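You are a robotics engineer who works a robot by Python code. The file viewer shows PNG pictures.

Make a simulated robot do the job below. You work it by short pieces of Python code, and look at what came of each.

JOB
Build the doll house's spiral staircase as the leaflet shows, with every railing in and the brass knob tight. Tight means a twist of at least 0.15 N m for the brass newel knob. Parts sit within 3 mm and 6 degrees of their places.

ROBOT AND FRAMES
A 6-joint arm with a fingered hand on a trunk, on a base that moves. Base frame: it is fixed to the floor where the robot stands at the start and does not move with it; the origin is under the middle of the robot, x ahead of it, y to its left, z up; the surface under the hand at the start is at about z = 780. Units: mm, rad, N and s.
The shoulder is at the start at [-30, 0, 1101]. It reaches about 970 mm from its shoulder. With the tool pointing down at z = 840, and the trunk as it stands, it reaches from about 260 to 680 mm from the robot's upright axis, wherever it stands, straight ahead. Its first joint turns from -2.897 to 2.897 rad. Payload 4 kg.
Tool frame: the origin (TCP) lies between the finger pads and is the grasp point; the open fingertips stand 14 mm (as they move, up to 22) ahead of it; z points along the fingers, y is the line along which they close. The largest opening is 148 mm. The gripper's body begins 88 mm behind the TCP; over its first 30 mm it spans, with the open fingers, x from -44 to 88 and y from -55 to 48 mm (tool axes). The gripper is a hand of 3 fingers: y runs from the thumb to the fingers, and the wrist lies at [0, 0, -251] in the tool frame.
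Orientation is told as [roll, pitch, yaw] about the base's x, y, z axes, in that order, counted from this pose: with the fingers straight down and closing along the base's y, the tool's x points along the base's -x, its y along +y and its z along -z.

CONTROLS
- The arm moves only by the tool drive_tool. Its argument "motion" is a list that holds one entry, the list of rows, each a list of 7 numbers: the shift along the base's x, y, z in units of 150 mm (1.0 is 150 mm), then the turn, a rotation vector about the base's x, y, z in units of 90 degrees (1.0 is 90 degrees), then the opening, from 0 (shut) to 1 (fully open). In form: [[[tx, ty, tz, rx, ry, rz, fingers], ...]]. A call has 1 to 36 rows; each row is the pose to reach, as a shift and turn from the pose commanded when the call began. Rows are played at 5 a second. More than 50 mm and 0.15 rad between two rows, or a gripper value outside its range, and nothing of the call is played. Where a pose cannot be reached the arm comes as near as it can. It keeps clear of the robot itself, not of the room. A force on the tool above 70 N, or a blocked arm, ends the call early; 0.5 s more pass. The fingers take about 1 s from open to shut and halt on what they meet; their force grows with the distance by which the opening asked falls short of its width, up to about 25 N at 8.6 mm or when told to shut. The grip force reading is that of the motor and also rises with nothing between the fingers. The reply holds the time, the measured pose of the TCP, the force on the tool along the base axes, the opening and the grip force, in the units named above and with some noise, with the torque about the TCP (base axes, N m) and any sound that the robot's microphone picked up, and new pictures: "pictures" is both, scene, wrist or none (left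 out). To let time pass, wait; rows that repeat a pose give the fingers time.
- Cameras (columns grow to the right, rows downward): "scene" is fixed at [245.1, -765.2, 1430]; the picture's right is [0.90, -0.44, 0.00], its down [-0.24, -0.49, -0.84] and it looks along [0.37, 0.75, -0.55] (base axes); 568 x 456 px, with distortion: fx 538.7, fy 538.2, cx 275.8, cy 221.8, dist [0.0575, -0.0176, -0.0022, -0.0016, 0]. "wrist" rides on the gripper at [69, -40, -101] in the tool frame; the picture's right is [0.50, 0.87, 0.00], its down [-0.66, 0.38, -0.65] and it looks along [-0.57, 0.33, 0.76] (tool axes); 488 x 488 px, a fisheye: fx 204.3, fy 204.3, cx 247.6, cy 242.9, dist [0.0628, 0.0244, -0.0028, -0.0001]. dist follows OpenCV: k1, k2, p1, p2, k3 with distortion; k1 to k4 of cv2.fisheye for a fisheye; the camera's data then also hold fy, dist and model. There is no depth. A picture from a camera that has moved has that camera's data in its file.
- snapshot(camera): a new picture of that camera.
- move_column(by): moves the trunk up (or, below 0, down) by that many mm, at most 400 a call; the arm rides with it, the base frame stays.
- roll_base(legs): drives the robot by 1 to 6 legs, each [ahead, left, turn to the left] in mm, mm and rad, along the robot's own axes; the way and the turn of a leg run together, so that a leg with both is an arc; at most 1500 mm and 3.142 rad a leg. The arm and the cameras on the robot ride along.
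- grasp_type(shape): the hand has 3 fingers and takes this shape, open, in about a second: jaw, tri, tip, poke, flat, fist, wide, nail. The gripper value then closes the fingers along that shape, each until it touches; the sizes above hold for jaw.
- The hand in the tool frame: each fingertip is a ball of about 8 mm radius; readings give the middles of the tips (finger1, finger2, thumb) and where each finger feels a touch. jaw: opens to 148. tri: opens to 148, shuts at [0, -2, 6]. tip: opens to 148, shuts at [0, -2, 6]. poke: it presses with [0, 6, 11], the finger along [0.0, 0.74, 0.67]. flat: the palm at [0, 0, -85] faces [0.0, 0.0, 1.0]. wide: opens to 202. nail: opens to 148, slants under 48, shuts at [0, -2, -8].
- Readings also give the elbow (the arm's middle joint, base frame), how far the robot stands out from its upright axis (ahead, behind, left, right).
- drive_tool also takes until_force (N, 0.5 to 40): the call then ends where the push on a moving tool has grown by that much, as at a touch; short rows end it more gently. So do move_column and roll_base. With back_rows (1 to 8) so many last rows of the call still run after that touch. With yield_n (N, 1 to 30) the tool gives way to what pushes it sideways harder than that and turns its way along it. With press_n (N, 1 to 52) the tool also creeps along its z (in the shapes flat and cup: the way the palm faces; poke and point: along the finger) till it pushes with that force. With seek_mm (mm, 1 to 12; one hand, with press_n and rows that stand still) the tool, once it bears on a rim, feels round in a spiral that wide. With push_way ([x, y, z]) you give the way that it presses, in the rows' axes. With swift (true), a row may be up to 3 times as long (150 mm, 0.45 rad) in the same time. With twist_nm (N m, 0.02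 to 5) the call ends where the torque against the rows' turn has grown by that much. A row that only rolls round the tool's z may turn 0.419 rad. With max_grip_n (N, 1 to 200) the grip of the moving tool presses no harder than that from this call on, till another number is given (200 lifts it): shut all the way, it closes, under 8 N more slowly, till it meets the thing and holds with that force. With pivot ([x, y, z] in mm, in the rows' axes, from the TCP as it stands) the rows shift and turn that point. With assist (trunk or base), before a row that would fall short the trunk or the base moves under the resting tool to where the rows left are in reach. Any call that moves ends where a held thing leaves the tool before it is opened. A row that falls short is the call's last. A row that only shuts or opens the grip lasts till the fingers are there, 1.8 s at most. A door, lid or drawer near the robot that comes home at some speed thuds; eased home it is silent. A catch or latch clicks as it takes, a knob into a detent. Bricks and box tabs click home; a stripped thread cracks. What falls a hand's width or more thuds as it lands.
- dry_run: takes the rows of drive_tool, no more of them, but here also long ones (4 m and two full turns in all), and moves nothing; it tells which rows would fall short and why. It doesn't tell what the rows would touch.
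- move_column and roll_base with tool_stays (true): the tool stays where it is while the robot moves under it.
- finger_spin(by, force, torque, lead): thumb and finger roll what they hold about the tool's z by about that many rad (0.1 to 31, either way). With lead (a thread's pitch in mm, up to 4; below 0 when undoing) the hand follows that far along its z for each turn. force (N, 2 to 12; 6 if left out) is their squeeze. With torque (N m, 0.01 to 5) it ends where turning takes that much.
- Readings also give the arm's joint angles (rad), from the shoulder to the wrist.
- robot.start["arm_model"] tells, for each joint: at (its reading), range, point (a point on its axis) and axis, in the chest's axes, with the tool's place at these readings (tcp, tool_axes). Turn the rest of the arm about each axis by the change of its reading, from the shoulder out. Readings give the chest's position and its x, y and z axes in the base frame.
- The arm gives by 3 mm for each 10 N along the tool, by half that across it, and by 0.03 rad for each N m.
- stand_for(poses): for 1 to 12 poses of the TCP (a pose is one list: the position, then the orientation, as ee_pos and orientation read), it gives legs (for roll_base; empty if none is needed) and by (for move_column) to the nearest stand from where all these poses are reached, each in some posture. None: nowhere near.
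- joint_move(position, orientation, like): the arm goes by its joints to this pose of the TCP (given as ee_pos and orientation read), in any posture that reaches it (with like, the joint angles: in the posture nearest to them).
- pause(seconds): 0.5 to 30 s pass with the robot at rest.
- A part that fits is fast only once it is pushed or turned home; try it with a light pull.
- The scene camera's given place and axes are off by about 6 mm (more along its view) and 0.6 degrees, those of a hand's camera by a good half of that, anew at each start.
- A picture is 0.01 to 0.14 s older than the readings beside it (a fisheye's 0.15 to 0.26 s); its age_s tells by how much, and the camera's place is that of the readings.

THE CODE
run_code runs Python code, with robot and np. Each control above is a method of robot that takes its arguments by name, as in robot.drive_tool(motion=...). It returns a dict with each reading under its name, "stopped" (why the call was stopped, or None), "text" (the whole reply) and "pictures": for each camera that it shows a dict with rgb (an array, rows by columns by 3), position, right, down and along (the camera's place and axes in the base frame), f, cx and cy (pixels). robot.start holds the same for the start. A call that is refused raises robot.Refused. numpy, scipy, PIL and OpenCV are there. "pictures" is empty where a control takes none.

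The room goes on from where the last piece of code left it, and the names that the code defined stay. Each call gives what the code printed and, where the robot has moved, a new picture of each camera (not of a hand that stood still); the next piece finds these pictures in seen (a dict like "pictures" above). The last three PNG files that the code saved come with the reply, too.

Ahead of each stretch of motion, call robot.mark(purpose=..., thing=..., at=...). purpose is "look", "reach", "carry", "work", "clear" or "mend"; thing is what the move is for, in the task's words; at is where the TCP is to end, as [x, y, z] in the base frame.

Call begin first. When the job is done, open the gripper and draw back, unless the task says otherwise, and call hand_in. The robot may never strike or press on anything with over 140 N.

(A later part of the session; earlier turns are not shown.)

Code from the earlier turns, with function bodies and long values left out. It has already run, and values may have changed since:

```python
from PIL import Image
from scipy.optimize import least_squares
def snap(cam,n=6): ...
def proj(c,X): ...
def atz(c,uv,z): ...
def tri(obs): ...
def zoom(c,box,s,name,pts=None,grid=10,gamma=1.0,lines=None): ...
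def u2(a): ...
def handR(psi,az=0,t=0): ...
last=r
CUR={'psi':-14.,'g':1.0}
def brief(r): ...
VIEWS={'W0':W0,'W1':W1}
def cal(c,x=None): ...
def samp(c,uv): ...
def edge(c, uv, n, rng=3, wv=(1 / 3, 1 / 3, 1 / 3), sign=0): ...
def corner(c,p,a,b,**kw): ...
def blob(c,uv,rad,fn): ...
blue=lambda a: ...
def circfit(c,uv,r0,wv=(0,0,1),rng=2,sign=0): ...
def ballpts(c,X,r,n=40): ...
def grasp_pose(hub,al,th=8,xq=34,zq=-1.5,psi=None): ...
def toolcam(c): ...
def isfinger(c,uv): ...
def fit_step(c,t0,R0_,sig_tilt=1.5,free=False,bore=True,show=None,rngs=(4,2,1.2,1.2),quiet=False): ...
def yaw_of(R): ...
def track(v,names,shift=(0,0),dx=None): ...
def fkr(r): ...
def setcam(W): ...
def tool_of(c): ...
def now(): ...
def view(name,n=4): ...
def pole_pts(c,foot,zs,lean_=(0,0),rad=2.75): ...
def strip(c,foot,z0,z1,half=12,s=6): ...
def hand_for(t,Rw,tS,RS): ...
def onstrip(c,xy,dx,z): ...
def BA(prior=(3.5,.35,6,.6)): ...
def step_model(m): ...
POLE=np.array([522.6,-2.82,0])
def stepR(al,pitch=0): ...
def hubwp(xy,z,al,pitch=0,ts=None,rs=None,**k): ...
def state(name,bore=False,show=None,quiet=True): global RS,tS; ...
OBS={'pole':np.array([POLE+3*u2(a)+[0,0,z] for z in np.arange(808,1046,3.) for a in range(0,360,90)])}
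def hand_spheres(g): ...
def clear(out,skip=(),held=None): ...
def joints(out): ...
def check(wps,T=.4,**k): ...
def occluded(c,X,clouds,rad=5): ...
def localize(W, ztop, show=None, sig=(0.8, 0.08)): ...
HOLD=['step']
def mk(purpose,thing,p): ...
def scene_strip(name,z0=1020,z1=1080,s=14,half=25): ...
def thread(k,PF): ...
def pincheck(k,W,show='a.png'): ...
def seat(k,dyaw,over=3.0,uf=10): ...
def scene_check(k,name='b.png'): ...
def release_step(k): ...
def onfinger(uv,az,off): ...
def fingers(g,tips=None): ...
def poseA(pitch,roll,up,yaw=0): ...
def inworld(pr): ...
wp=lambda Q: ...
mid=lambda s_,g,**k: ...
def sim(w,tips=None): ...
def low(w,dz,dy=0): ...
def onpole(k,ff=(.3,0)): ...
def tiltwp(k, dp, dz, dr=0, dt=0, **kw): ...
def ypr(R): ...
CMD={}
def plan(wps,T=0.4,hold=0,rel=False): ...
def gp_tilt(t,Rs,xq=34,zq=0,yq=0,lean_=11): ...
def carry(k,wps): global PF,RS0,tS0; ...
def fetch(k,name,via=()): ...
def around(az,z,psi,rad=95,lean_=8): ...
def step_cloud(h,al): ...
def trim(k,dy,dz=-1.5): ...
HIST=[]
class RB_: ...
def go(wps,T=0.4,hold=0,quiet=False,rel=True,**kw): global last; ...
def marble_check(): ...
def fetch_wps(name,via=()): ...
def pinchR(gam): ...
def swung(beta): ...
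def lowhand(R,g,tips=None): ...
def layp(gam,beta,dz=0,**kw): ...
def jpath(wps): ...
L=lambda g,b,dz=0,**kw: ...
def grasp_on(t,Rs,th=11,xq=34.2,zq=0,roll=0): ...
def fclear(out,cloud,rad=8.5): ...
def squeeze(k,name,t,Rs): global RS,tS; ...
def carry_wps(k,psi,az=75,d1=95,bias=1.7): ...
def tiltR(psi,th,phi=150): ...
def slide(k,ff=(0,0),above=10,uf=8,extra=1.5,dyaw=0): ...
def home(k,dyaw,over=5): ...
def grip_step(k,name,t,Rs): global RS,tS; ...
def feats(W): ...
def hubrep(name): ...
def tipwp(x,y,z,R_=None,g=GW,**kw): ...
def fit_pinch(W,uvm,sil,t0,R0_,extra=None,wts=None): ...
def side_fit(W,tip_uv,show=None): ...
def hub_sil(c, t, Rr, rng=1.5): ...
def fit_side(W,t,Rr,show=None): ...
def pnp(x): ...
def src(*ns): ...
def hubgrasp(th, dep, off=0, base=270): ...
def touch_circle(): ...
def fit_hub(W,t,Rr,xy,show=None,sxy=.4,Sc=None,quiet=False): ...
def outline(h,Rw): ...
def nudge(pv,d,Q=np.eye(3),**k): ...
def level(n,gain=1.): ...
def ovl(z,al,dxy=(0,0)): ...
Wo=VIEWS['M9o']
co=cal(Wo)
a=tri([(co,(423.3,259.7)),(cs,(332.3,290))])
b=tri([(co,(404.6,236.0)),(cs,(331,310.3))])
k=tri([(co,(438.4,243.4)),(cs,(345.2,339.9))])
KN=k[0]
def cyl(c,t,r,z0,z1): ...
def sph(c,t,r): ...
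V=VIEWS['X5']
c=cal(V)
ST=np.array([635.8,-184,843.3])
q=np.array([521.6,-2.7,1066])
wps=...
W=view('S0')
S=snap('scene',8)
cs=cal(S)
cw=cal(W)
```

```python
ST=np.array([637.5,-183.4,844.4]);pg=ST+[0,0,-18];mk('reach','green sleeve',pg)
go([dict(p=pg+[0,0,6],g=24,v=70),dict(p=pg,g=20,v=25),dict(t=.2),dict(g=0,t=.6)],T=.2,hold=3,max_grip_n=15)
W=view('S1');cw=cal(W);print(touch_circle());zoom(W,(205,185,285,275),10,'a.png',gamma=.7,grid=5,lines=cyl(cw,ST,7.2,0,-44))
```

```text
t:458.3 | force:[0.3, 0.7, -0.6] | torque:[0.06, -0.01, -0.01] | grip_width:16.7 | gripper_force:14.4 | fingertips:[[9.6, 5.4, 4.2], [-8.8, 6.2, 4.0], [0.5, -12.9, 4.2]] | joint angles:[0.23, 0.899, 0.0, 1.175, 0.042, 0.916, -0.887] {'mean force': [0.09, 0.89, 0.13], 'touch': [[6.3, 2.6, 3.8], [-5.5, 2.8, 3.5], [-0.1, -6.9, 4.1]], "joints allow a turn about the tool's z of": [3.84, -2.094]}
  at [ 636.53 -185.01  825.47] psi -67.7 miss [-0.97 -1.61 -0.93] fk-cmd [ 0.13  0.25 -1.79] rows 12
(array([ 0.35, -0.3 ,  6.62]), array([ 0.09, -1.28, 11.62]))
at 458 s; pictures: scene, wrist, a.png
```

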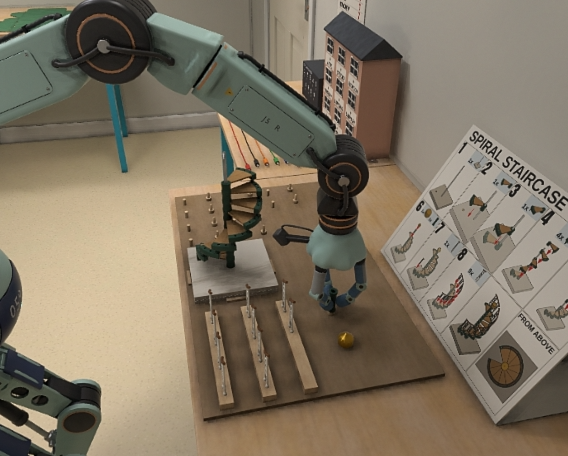

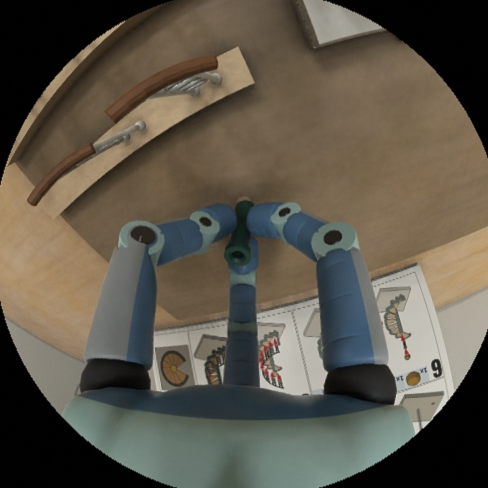

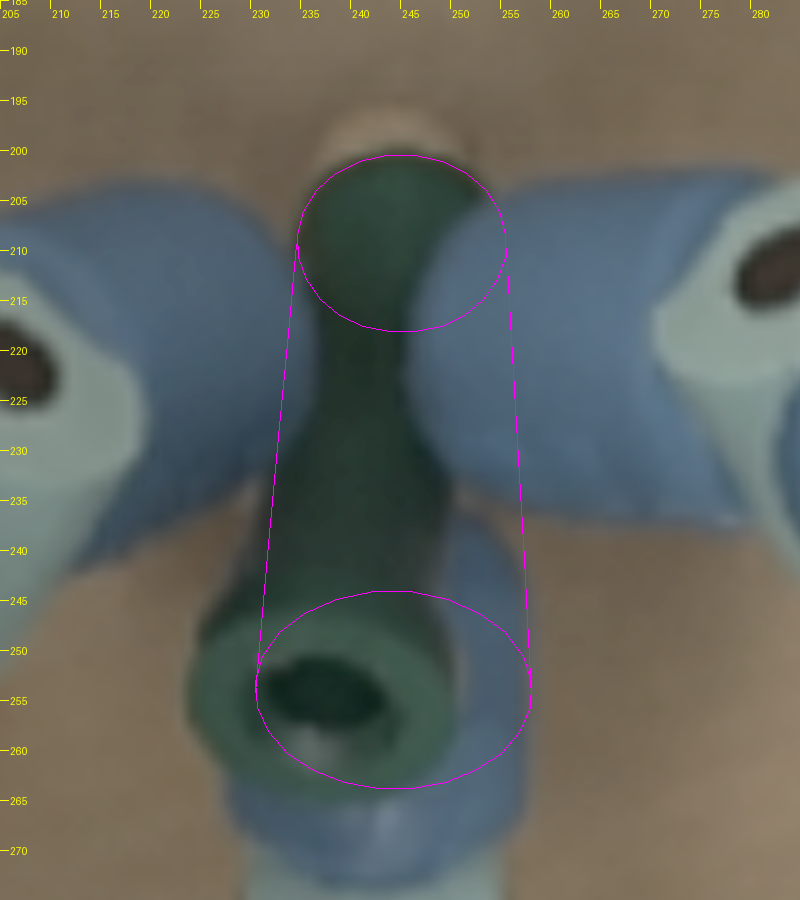

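```python
def fit_sleeve(W,top_,bot,show=None,tc=None,L=44.,rf=7.2):
    c=toolcam(W);x=np.r_[top_,(bot-top_)[:2]/L]
    def pts(x):
        ax=np.r_[x[3:5],np.sqrt(1-x[3:5]@x[3:5])];e=np.cross(ax,c['position']);e/=np.linalg.norm(e);f=np.cross(e,ax)   # f: toward the camera
        cir=lambda A:np.array([f*np.cos(a)+e*np.sin(a) for a in np.radians(A)])
        N1=cir(np.arange(85,276,10));N2=cir(np.arange(-45,46,7.5));N3=cir(np.arange(-60,61,10))
        return np.r_[x[:3]+rf*N1,x[:3]+L*ax+rf*N2,x[:3]+rf*N3],np.r_[N1,N2,N3],ax
    for rng in(3.5,2,1.2):
        P_,N_,ax=pts(x);uv=proj(c,P_);tv=proj(c,P_+.1*np.cross(ax,N_))-uv;n=np.stack([-tv[:,1],tv[:,0]],1);n/=np.linalg.norm(n,axis=1)[:,None];n*=np.sign(((proj(c,P_+.1*N_)-uv)*n).sum(1))[:,None]
        o,s_=edge(c,uv,n,rng,(.6,-.2,.6),1);o2,s2=edge(c,uv,n,rng,(0,1,0),-1);o[-13:]=o2[-13:];s_[-13:]=s2[-13:]*2;q=uv+o[:,None]*n;ok=s_>12
        def f(x):
            P_,_,ax=pts(x);m=x[:3]+ax*(4-x[2])/ax[2];return np.r_[((proj(c,P_)-q)*n).sum(1)*ok/.3,(m[:2]-tc)/.5]
        s=least_squares(f,x,loss='soft_l1');x=s.x
    P_,N_,ax=pts(x);print('sleeve top',x[:3],'bottom',x[:3]+L*ax,'tilt',np.degrees(ax[:2]),'sd',np.sqrt(np.diag(np.linalg.inv(s.jac.T@s.jac))),ok.sum())
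    if show: zoom(W,(205,185,285,285),10,show,gamma=.7,grid=5,pts=proj(c,P_[ok]))
    return x[:3],ax
sT,sA=fit_sleeve(W,np.array([-1.8,-2.8,-19]),np.array([1.,.8,25]),'a.png',tc=np.array([.2,-.6]))
p,R=now();print(p+R@sT,p+R@(sT+44*sA))
```

```text
sleeve top [ -1.35  -1.51 -19.65] bottom [ 2.15  1.04 24.13] tilt [4.56 3.33] sd [0.27 0.14 0.32 0.   0.  ] 41
[ 635.6  -186.78  845.13] [ 636.73 -182.69  801.33]
at 458 s; pictures: a.png
```

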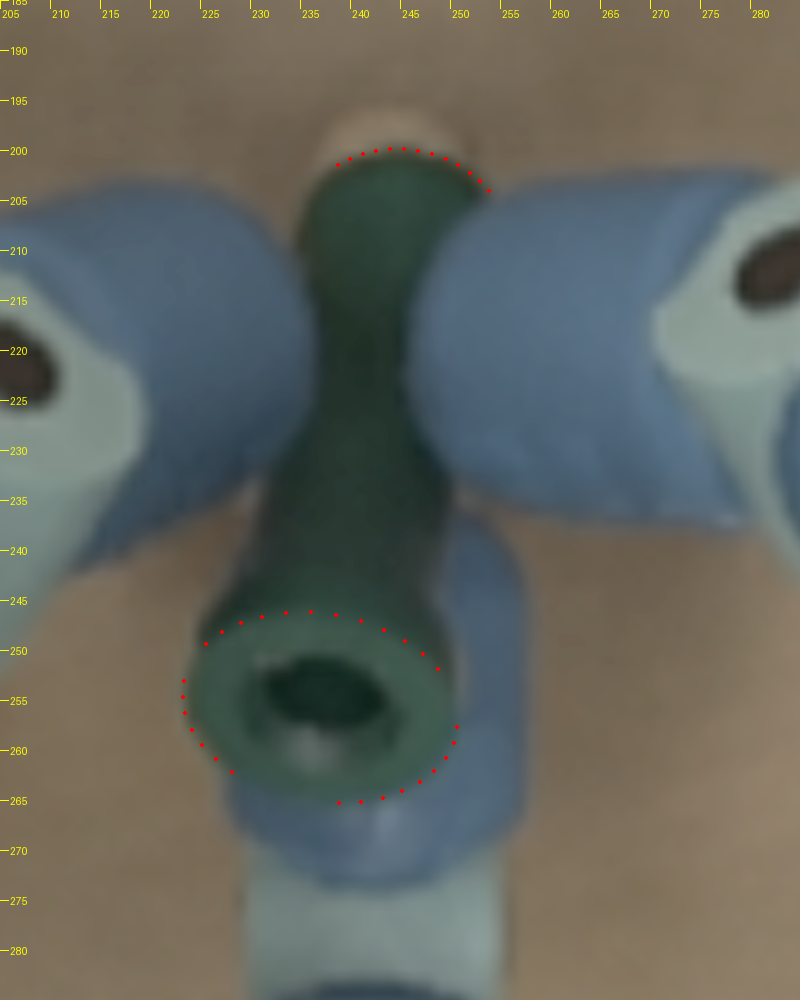

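```python
HOLD[0]='sleeve';sB=sT+44*sA;p,R=now();b=p+R@sB;Q=level(-R@sA);Rn=Q@R
def slv(pos,Rn,**k): return dict(p=np.array(pos)-Rn@sB,R=Rn,**k)
wps=[slv(b+[.5,-.4,6],level(-R@sA,.6)@R,t=.35),slv(b+[.5,-.4,36],Rn,v=90),slv([612,-140,1010],Rn,v=220),slv([548,-45,1064],Rn,v=200),slv([521.5,-2.6,1060],Rn,v=90),slv([521.5,-2.6,1053],Rn,v=30)]
del OBS['sleeve'];check(wps,held=np.linspace(sT,sB,10));mk('carry','green sleeve',wps[-1]['p']);go(wps,hold=2)
W=view('S2');sT,sA=fit_sleeve(W,sT,sB,'a.png',tc=touch_circle()[0][:2]*.5+[.1,-.3]);sB=sT+44*sA;p,R=now();print(p+R@sB,-R@sA)
S=scene_strip('b.png',1030,1105,s=12)
```

```text
rows 17 {'pole': (8.2, 16.0)} J5 -0.12..0.03 J6min 0.91 J7 -0.88..-0.52 J4min 1.18 err 0.0 maxdq 0.09
t:462.2 | force:[-1.0, 0.2, 0.1] | torque:[0.01, 0.03, -0.05] | grip_width:17.1 | gripper_force:15.2 | fingertips:[[9.6, 5.4, 4.2], [-11.2, 5.4, 3.8], [0.5, -12.9, 4.2]] | joint angles:[-0.066, 0.143, 0.0, 1.742, -0.126, 1.119, -0.513] {'mean force': [0.46, -0.06, -0.07], 'touch': [[5.9, 3.7, 4.1], [-6.7, 3.3, 3.7], [-0.4, -6.8, 4.2]], "joints allow a turn about the tool's z of": [3.491, -2.443]}
  at [ 521.1    -3.28 1077.79] psi -67.7 miss [-0.82 -0.61  0.54] fk-cmd [-0.72 -0.41 -0.89] rows 19
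sleeve top [ -1.12  -1.09 -19.87] bottom [ 1.43  0.54 24.03] tilt [3.31 2.12] sd [0.3  0.15 0.36 0.   0.  ] 35
[ 520.33   -4.15 1053.74] [0.02 0.03 1.  ]
at 462 s; pictures: scene, wrist, a.png, b.png
```

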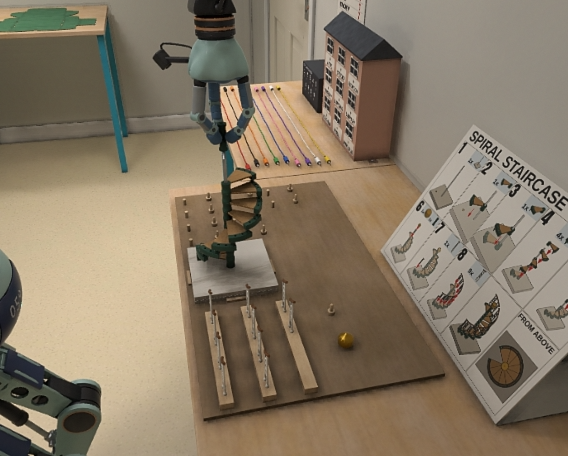

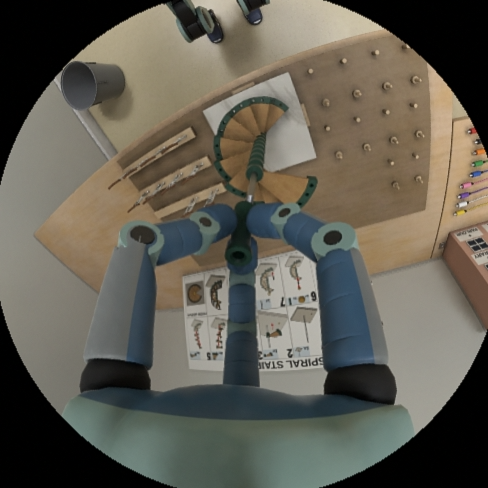

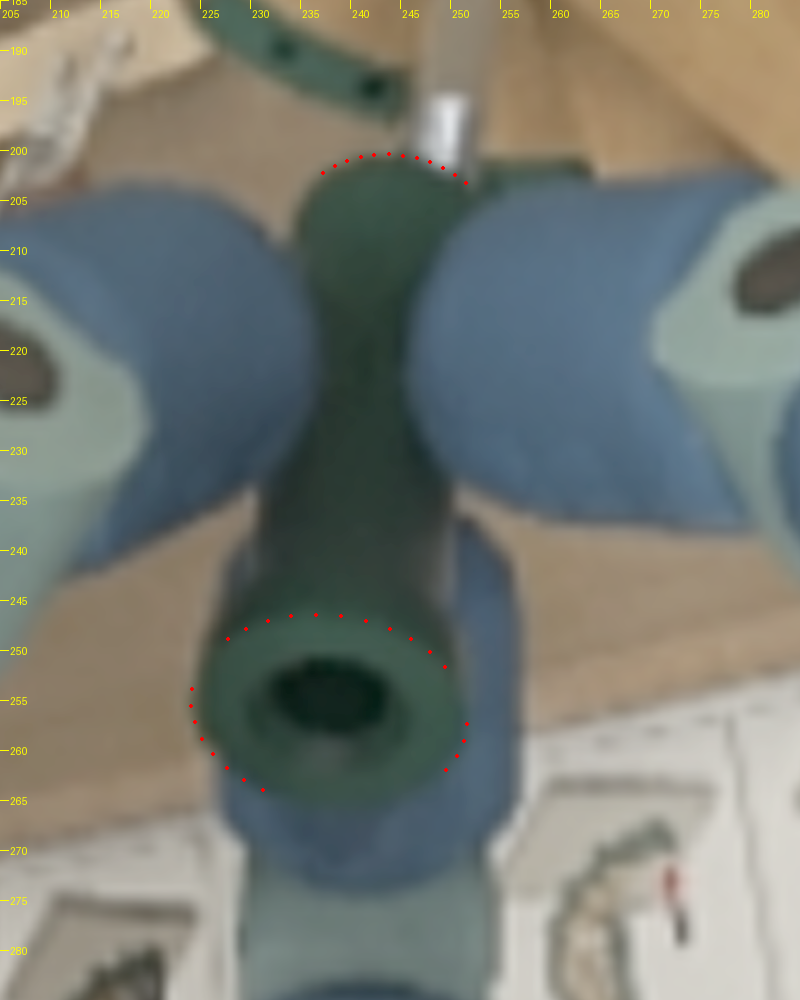

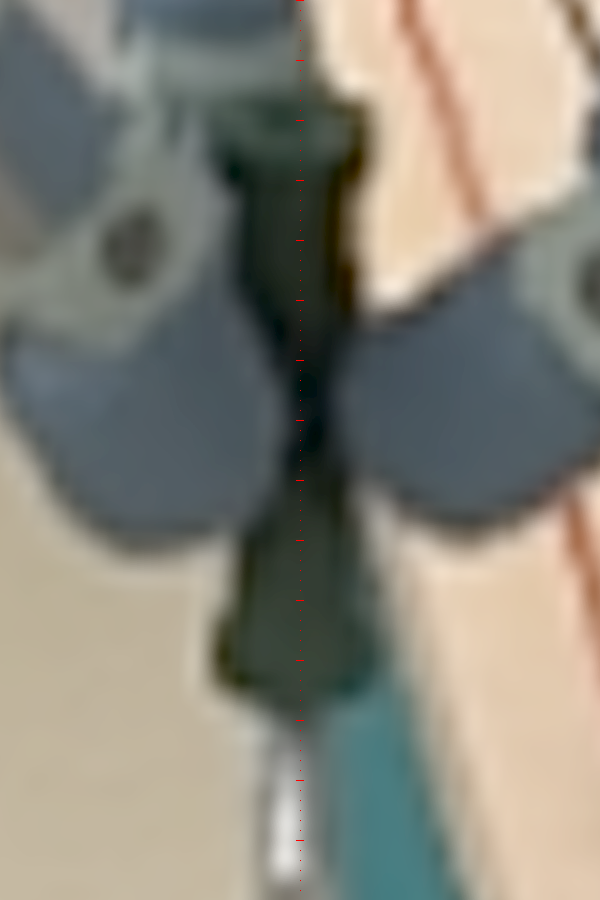

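```python
p,R=now();b=p+R@sB
go([nudge(b,[1.2,2.7,-4.6],level(-R@sA,.9),t=.45)],T=.2,hold=2,until_force=3)
W=view('S3');sT,sA=fit_sleeve(W,sT,sB,'a.png',tc=np.array([.1,-.3]));sB=sT+44*sA;p,R=now();print(p+R@sB,-R@sA)
S=scene_strip('b.png',1030,1105,s=12)
def pole_lat(W,xy,zs):
    c=cal(W);d=np.r_[xy,0]-c['position'];e=np.cross(d,[0,0,1]);e/=np.linalg.norm(e);out=[]
    for z in zs:
        s=np.arange(-7,7.01,.1);a=samp(c,proj(c,np.r_[xy,z]+s[:,None]*e)[None])[0];g=a[:,0]-a[:,2];w=np.clip(np.percentile(g,85)-g-.35*(np.percentile(g,85)-g.min()),0,.3*(np.percentile(g,85)-g.min()));out.append((w*s).sum()/w.sum())
    return np.round(out,2),e
print(pole_lat(W,(p+R@sB)[:2],np.arange(1000,1036,5.)))
zoom(W,(225,165,270,215),18,'c.png',gamma=.7,grid=5,lines=[proj(cal(W),[np.r_[(p+R@sB)[:2],z] for z in np.arange(990,1050,5.)])])
```

```text
t:463.8 | force:[0.0, -0.4, -0.1] | torque:[-0.01, -0.04, 0.0] | grip_width:17.1 | gripper_force:14.7 | fingertips:[[9.6, 5.4, 4.2], [-11.2, 5.4, 3.8], [0.5, -12.9, 4.2]] | joint angles:[-0.052, 0.14, 0.0, 1.758, -0.087, 1.089, -0.541] {'mean force': [-0.05, 0.09, 0.46], 'touch': [[6.1, 3.0, 4.4], [-5.7, 2.6, 4.8], [-0.1, -7.0, 4.1]], "joints allow a turn about the tool's z of": [3.491, -2.443]}
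  at [ 522.43   -0.95 1073.22] psi -67.8 miss [0.51 0.32 0.01] fk-cmd [-0.07 -0.01 -0.7 ] rows 6
sleeve top [ -0.85  -1.2  -20.19] bottom [ 1.78  0.66 23.7 ] tilt [3.43 2.43] sd [0.3  0.15 0.33 0.   0.  ] 35
[ 522.13   -0.67 1049.45] [-0.01 -0.    1.  ]
(array([0.87, 1.34, 0.94, 1.42, 1.45, 1.67, 3.59, 2.89]), array([-0.7 , -0.72,  0.  ]))
at 464 s; pictures: scene, wrist, a.png, b.png, c.png
```

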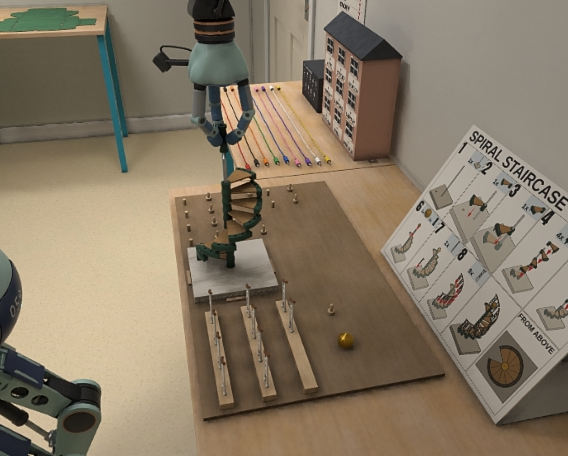

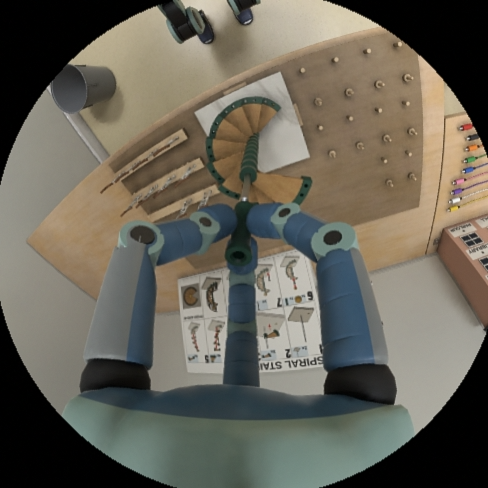

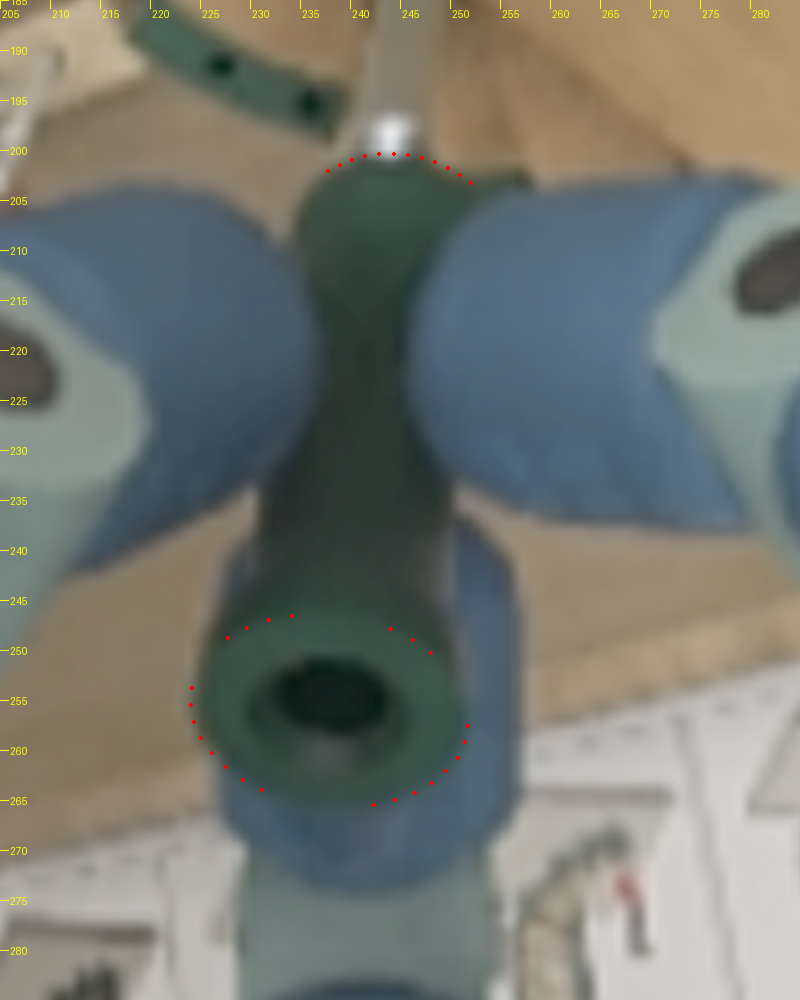

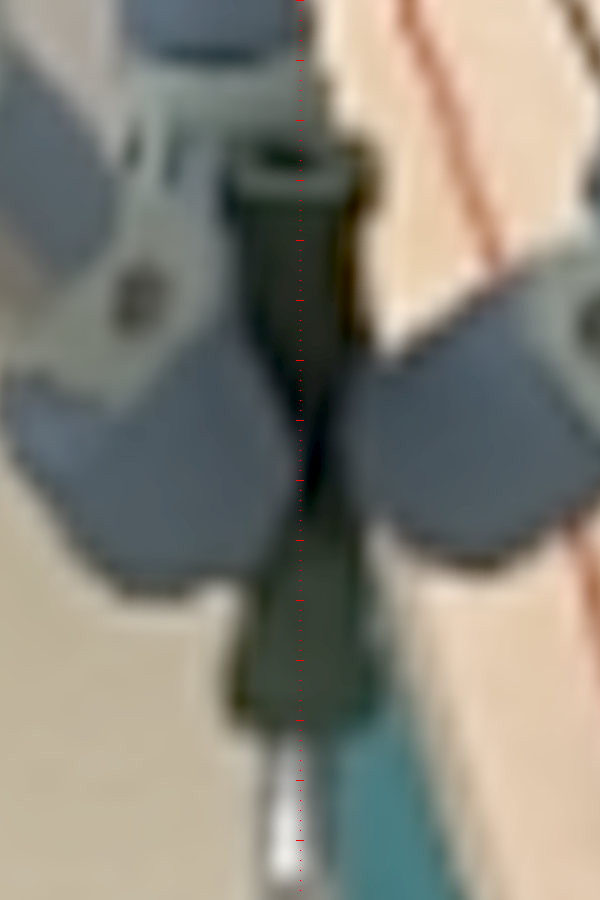

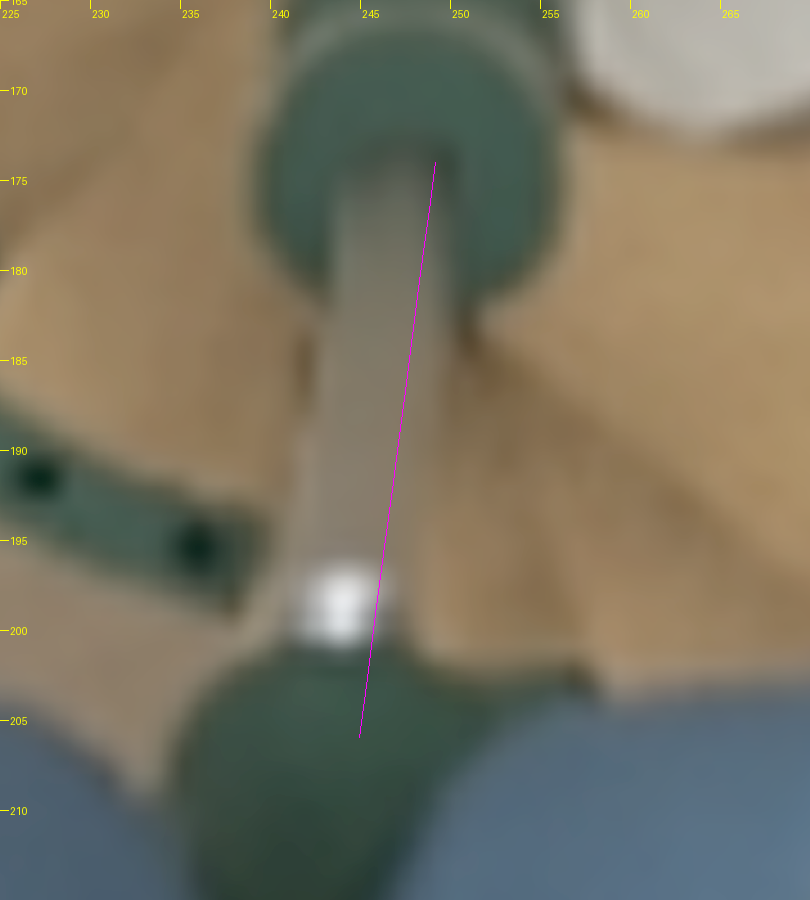

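```python
p,R=now();q=p+[-.65,-.45,0];mk('work','green sleeve',q+[0,0,-60])
go([dict(p=q+[0,0,-1],t=.3),dict(p=q+[0,0,-13],v=12),dict(p=q+[0,0,-55],v=25),dict(p=q+[0,0,-63],v=10)],T=.2,hold=2,until_force=5)
W=view('S4');p,R=now();print(p+R@sB)
S=scene_strip('b.png',975,1060,s=12);zoom(W,(205,185,285,305),8,'a.png',gamma=.7,grid=5)
```

```text
t:466.1 | stopped:stopped in row 9: the force on the tool changed by as much as was asked; the commanded pose now lies on the row's line, as far along as the tool got | force:[0.9, 2.7, 0.1] | torque:[-0.01, -0.02, -0.01] | grip_width:13.4 | gripper_force:14.9 | fingertips:[[2.7, 0.0, 0.3], [-3.6, 7.8, 3.5], [0.1, -9.3, 3.0]] | joint angles:[-0.054, 0.15, 0.0, 1.782, -0.087, 1.054, -0.536] {'touch': [[-0.2, 0.7, 8.8], [-3.6, 4.9, 10.5], [-1.9, -7.7, 4.7]], "joints allow a turn about the tool's z of": [3.491, -2.443], 'stopped in row 9': "the force on the tool changed by as much as was asked; the commanded pose now lies on the row's line, as far along as the tool got"}
  at [ 522.11    0.94 1060.77] psi -67.8 miss [ 0.33  2.33 50.54] fk-cmd [0. 0. 0.] rows 22
[ 521.85    1.24 1037.  ]
at 466 s; pictures: scene, wrist, b.png, a.png
```

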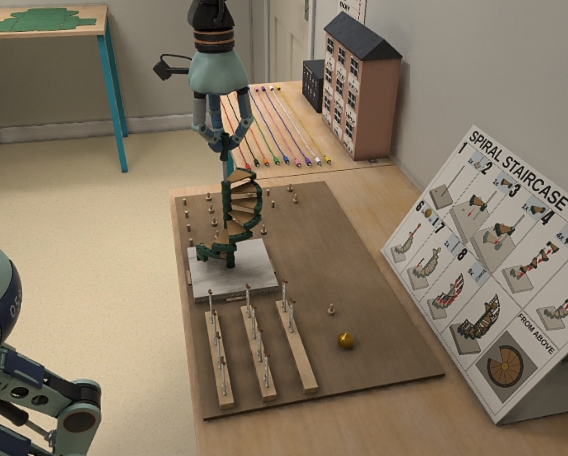

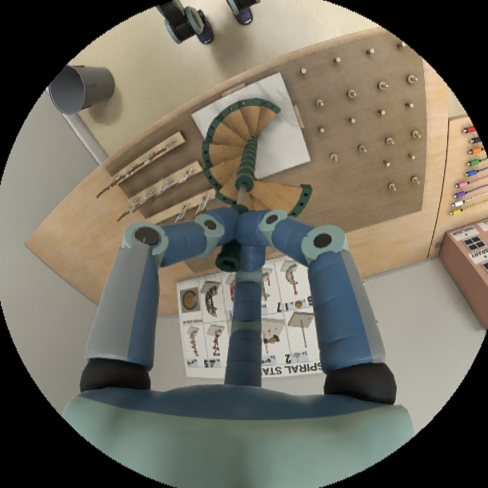

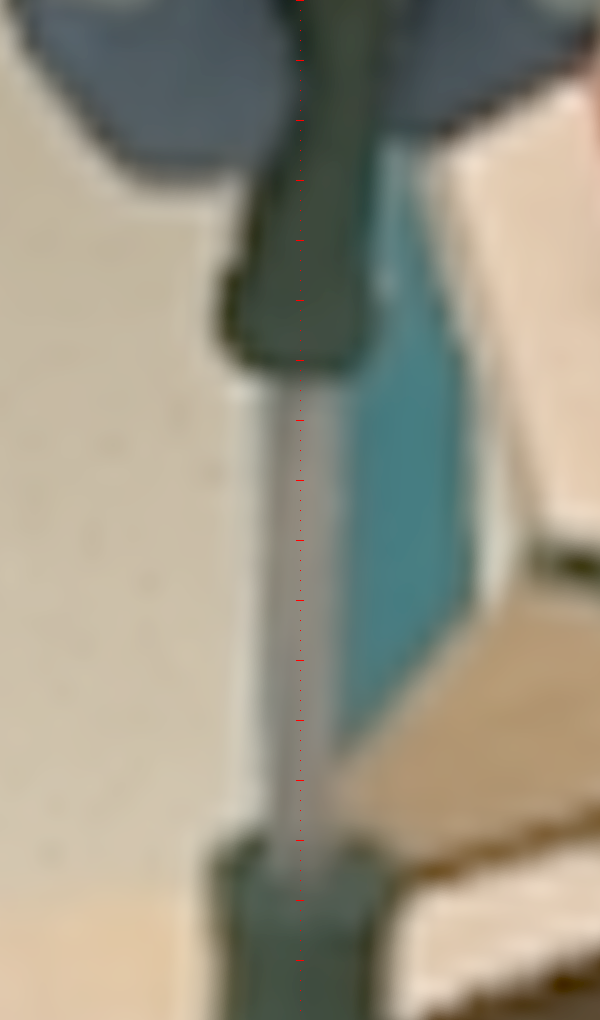

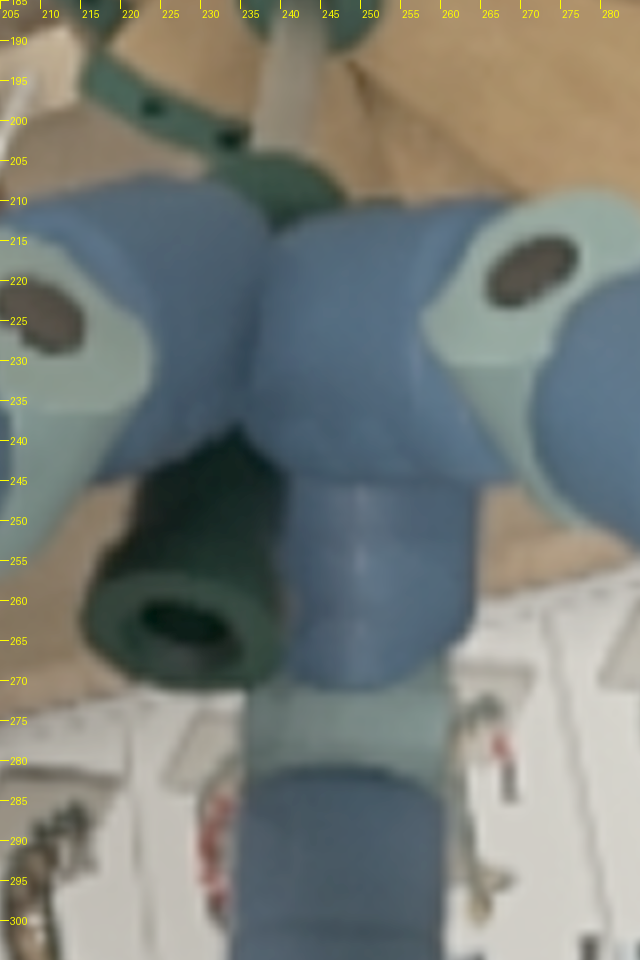

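```python
S=scene_strip('b.png',1015,1100,s=12,half=35);print(last['ee_pos'],CMD['p'],HIST[-2][1]['ee_pos'])
print(fit_sleeve(W,np.array([-5,-4,-20.]),np.array([0,0,24.]),'a.png',tc=np.array([-3,-2.])))
```

```text
[522.3, 0.6, 1060.2] [ 522.11    0.94 1060.77] [522.1, -0.6, 1074.2]
code191:4: RuntimeWarning: invalid value encountered in sqrt
  ax=np.r_[x[3:5],np.sqrt(1-x[3:5]@x[3:5])];e=np.cross(ax,c['position']);e/=np.linalg.norm(e);f=np.cross(e,ax)   # f: toward the camera
sleeve top [ -9.51  -2.77 -19.66] bottom [-1.93 -1.78 23.67] tilt [9.88 1.29] sd [0.31 0.13 0.31 0.   0.01] 36
(array([ -9.51,  -2.77, -19.66]), array([0.17, 0.02, 0.98]))
at 466 s; pictures: b.png, a.png
```

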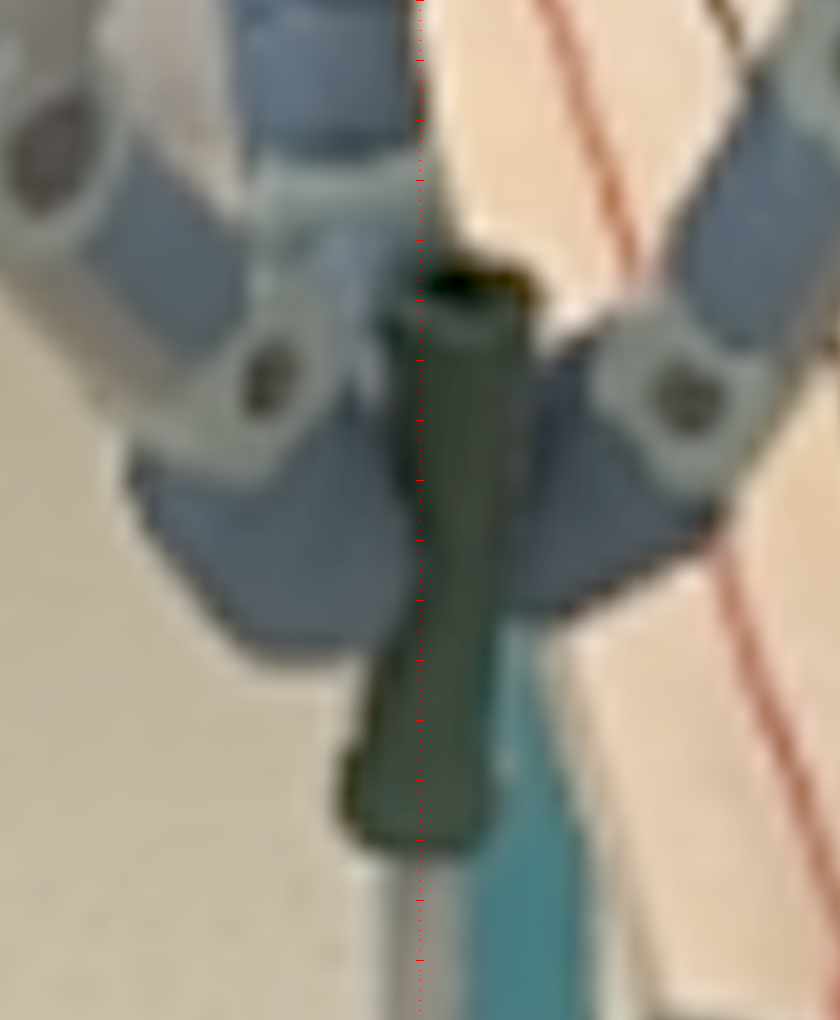

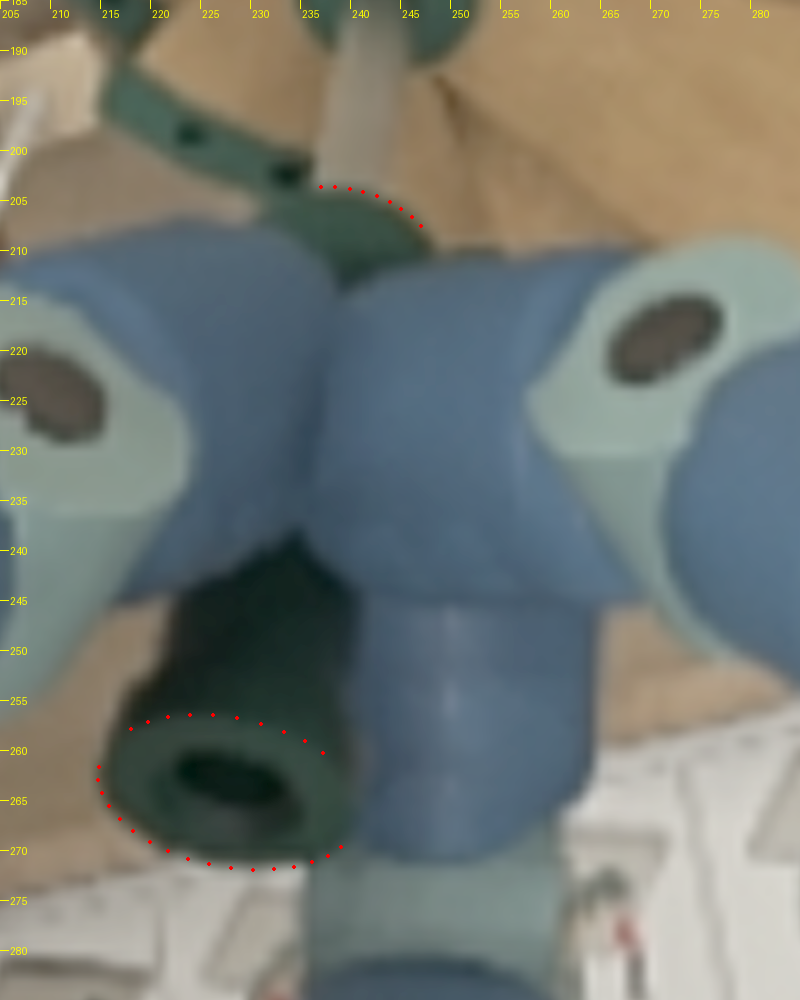

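```python
p,R=now();CUR['g']=4/148;mk('mend','green sleeve',p+[-.3,-2.2,-3])
go([dict(p=p+[-.3,-2.2,-3],g=10.5,t=.5)],T=.2,hold=3)
W=view('S5');S=scene_strip('b.png',975,1090,s=9,half=35);zoom(W,(205,165,285,305),7,'a.png',gamma=.7,grid=5)
```

```text
t:468.0 | force:[-0.9, 4.3, 4.2] | torque:[-0.02, 0.01, -0.01] | grip_width:10.8 | gripper_force:3.1 | fingertips:[[5.5, 3.2, 1.9], [-4.4, 8.9, 3.3], [-0.1, -9.4, 3.8]] | joint angles:[-0.049, 0.15, 0.0, 1.782, -0.087, 1.052, -0.543] {'mean force': [0.13, 4.04, 4.26], 'touch': [None, [-4.2, 4.5, 9.6], [-0.8, -7.6, 3.9]], "joints allow a turn about the tool's z of": [3.491, -2.443]}
  at [ 522.59   -0.9  1060.48] psi -67.7 miss [0.78 0.36 2.71] fk-cmd [0.78 0.36 2.71] rows 7
at 468 s; pictures: scene, wrist, b.png, a.png
```

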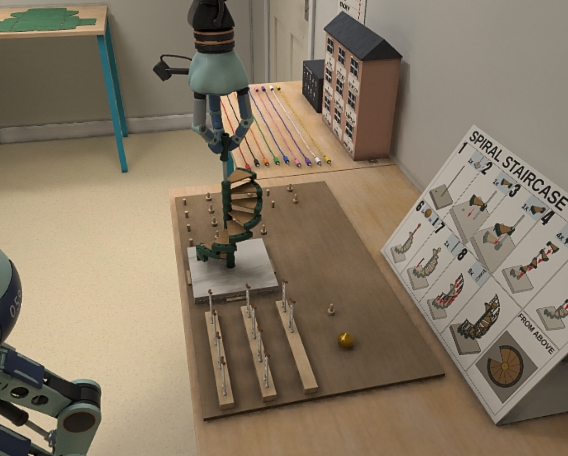

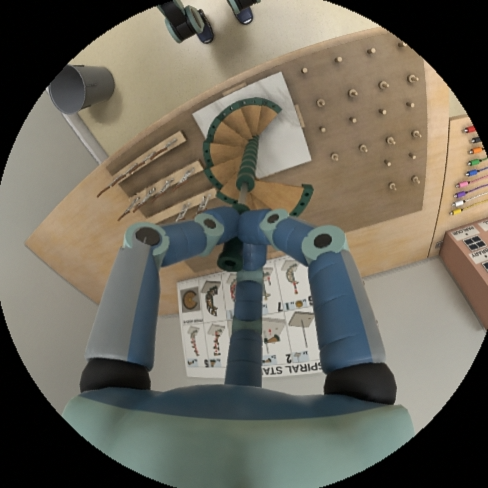

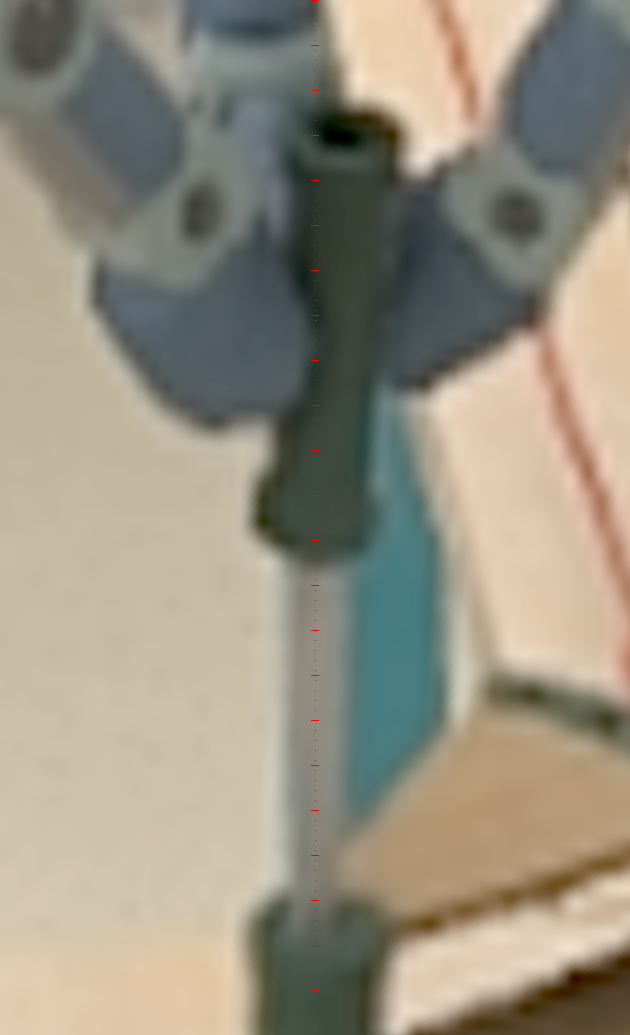

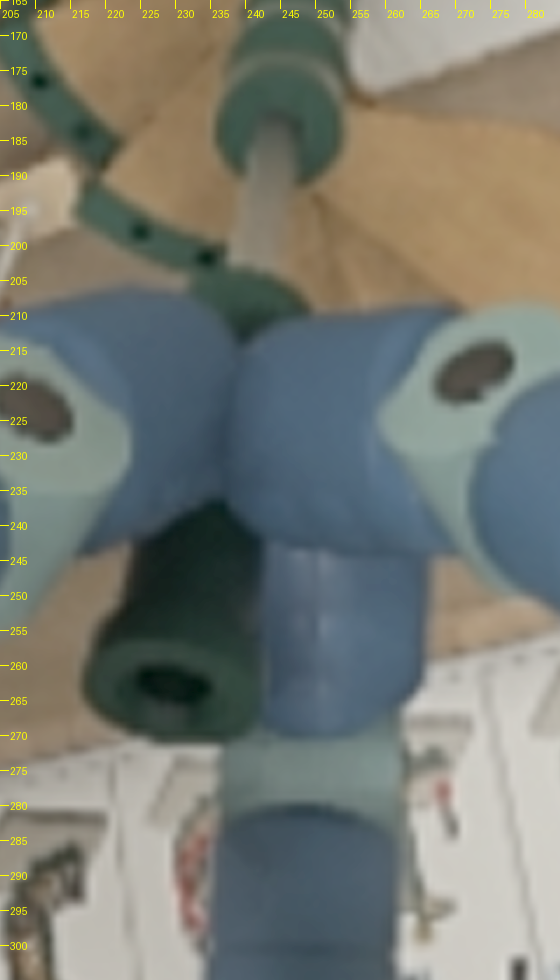

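```python
p,R=now();mk('mend','green sleeve',p)
r=robot.drive_tool(motion=[[[0,0,1/150,0,0,0,17/148],[0,0,2/150,0,0,0,22/148],[0,0,2/150,0,0,0,24/148],[0,0,2/150,0,0,0,24/148],[0,0,2/150,0,0,0,24/148]]]);last=r;CMD.clear();CUR['g']=24/148;brief(r);print(now()[0])
W=view('S6');S=scene_strip('b.png',975,1090,s=9,half=35);zoom(W,(205,165,285,305),7,'a.png',gamma=.7,grid=5)
```

```text
t:470.7 | force:[0.0, -0.1, -0.3] | torque:[0.02, 0.01, 0.0] | grip_width:24.7 | gripper_force:0.2 | fingertips:[[17.3, 8.6, 5.3], [-17.2, 10.9, 6.3], [-0.2, -20.1, 5.5]] | joint angles:[-0.045, 0.15, 0.0, 1.784, -0.087, 1.052, -0.545] {'mean force': [0.02, 0.14, 0.03], "joints allow a turn about the tool's z of": [3.491, -2.443]}
[ 520.97   -3.57 1059.32]
at 471 s; pictures: scene, wrist, b.png, a.png
```

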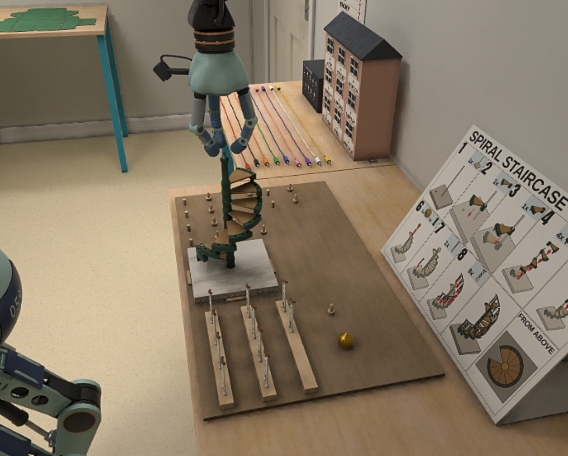

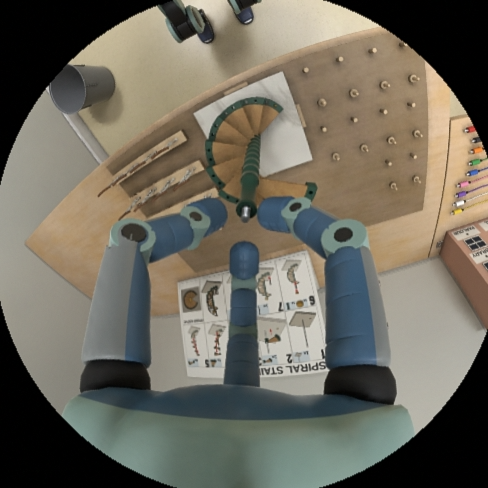

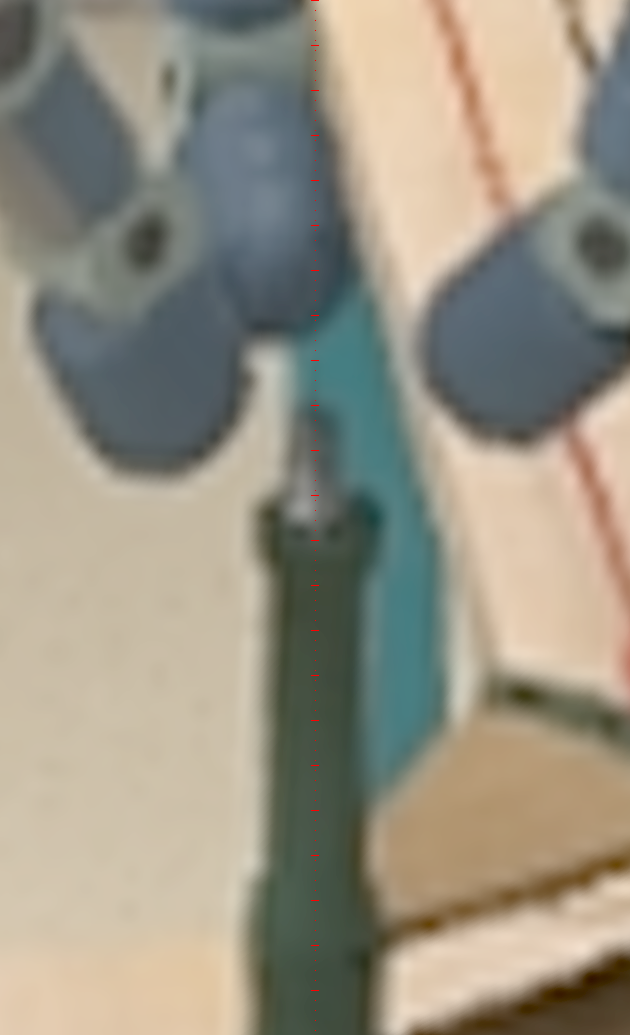

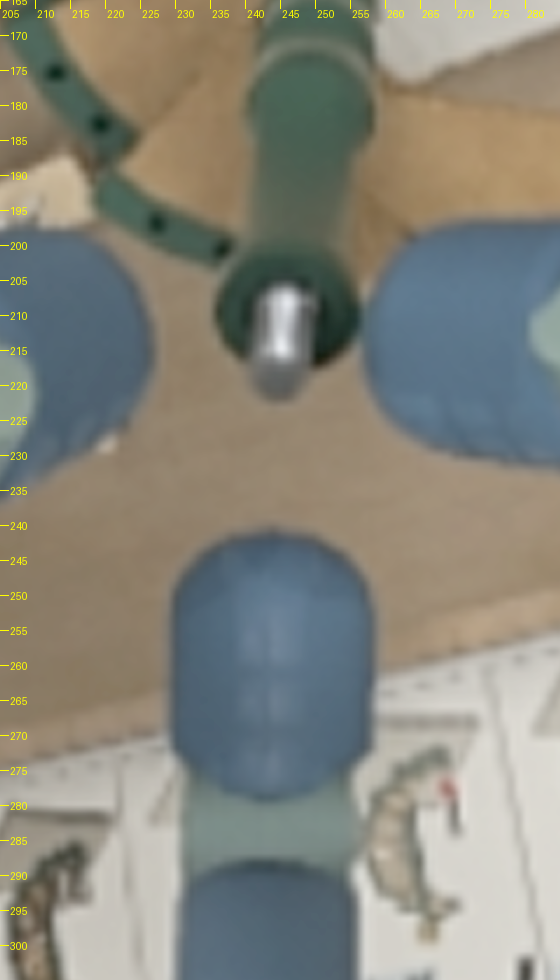

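```python
HOLD[0]=None;OBS['sleeve']=np.array([POLE+7*u2(a)+[0,0,z] for a in range(0,360,60) for z in np.arange(990,1034,5.)])
KN=np.array([619.8,-256.5,802.3]);p,R=now()
wps=[dict(p=p+[6,-10,12],v=90),dict(p=[565,-85,1060],v=220),dict(p=[612,-238,930],R=handR(-56),psi=-56,g=42,v=220),dict(p=KN+[0,0,52],v=200),dict(p=KN+[0,0,33],v=70)]
check(wps);mk('reach','brass newel knob',KN+[0,0,4]);go(wps,hold=2)
W=view('K0');S=snap('scene',8);cs=cal(S);cw=cal(W)
zoom(W,(205,170,285,250),12,'a.png',gamma=.7,grid=5,lines=sph(cw,KN,12.5))
zoom(S,(325,320,365,355),20,'b.png',gamma=.7,grid=5,lines=sph(cs,KN,12.5))
```

```text
rows 13 {'pole': (6.2, 0.5), 'knob': (17.6, 12.0), 'sleeve': (18.3, 0.2)} J5 -0.09..0.06 J6min 1.01 J7 -1.21..-0.55 J4min 1.04 err 0.0 maxdq 0.11
t:473.8 | force:[0.7, 0.5, -0.1] | torque:[0.03, 0.0, 0.0] | grip_width:42.6 | gripper_force:0.0 | fingertips:[[24.8, 14.4, 5.7], [-25.2, 13.9, 5.9], [0.1, -29.1, 7.3]] | joint angles:[0.337, 0.953, 0.0, 1.035, 0.056, 1.007, -1.197] {'mean force': [-0.22, 0.01, 0.04], "joints allow a turn about the tool's z of": [4.189, -1.745]}
  at [ 620.95 -256.28  835.15] psi -56.2 miss [ 1.15  0.22 -0.15] fk-cmd [0. 0. 0.] rows 15
at 474 s; pictures: scene, wrist, a.png, b.png
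```

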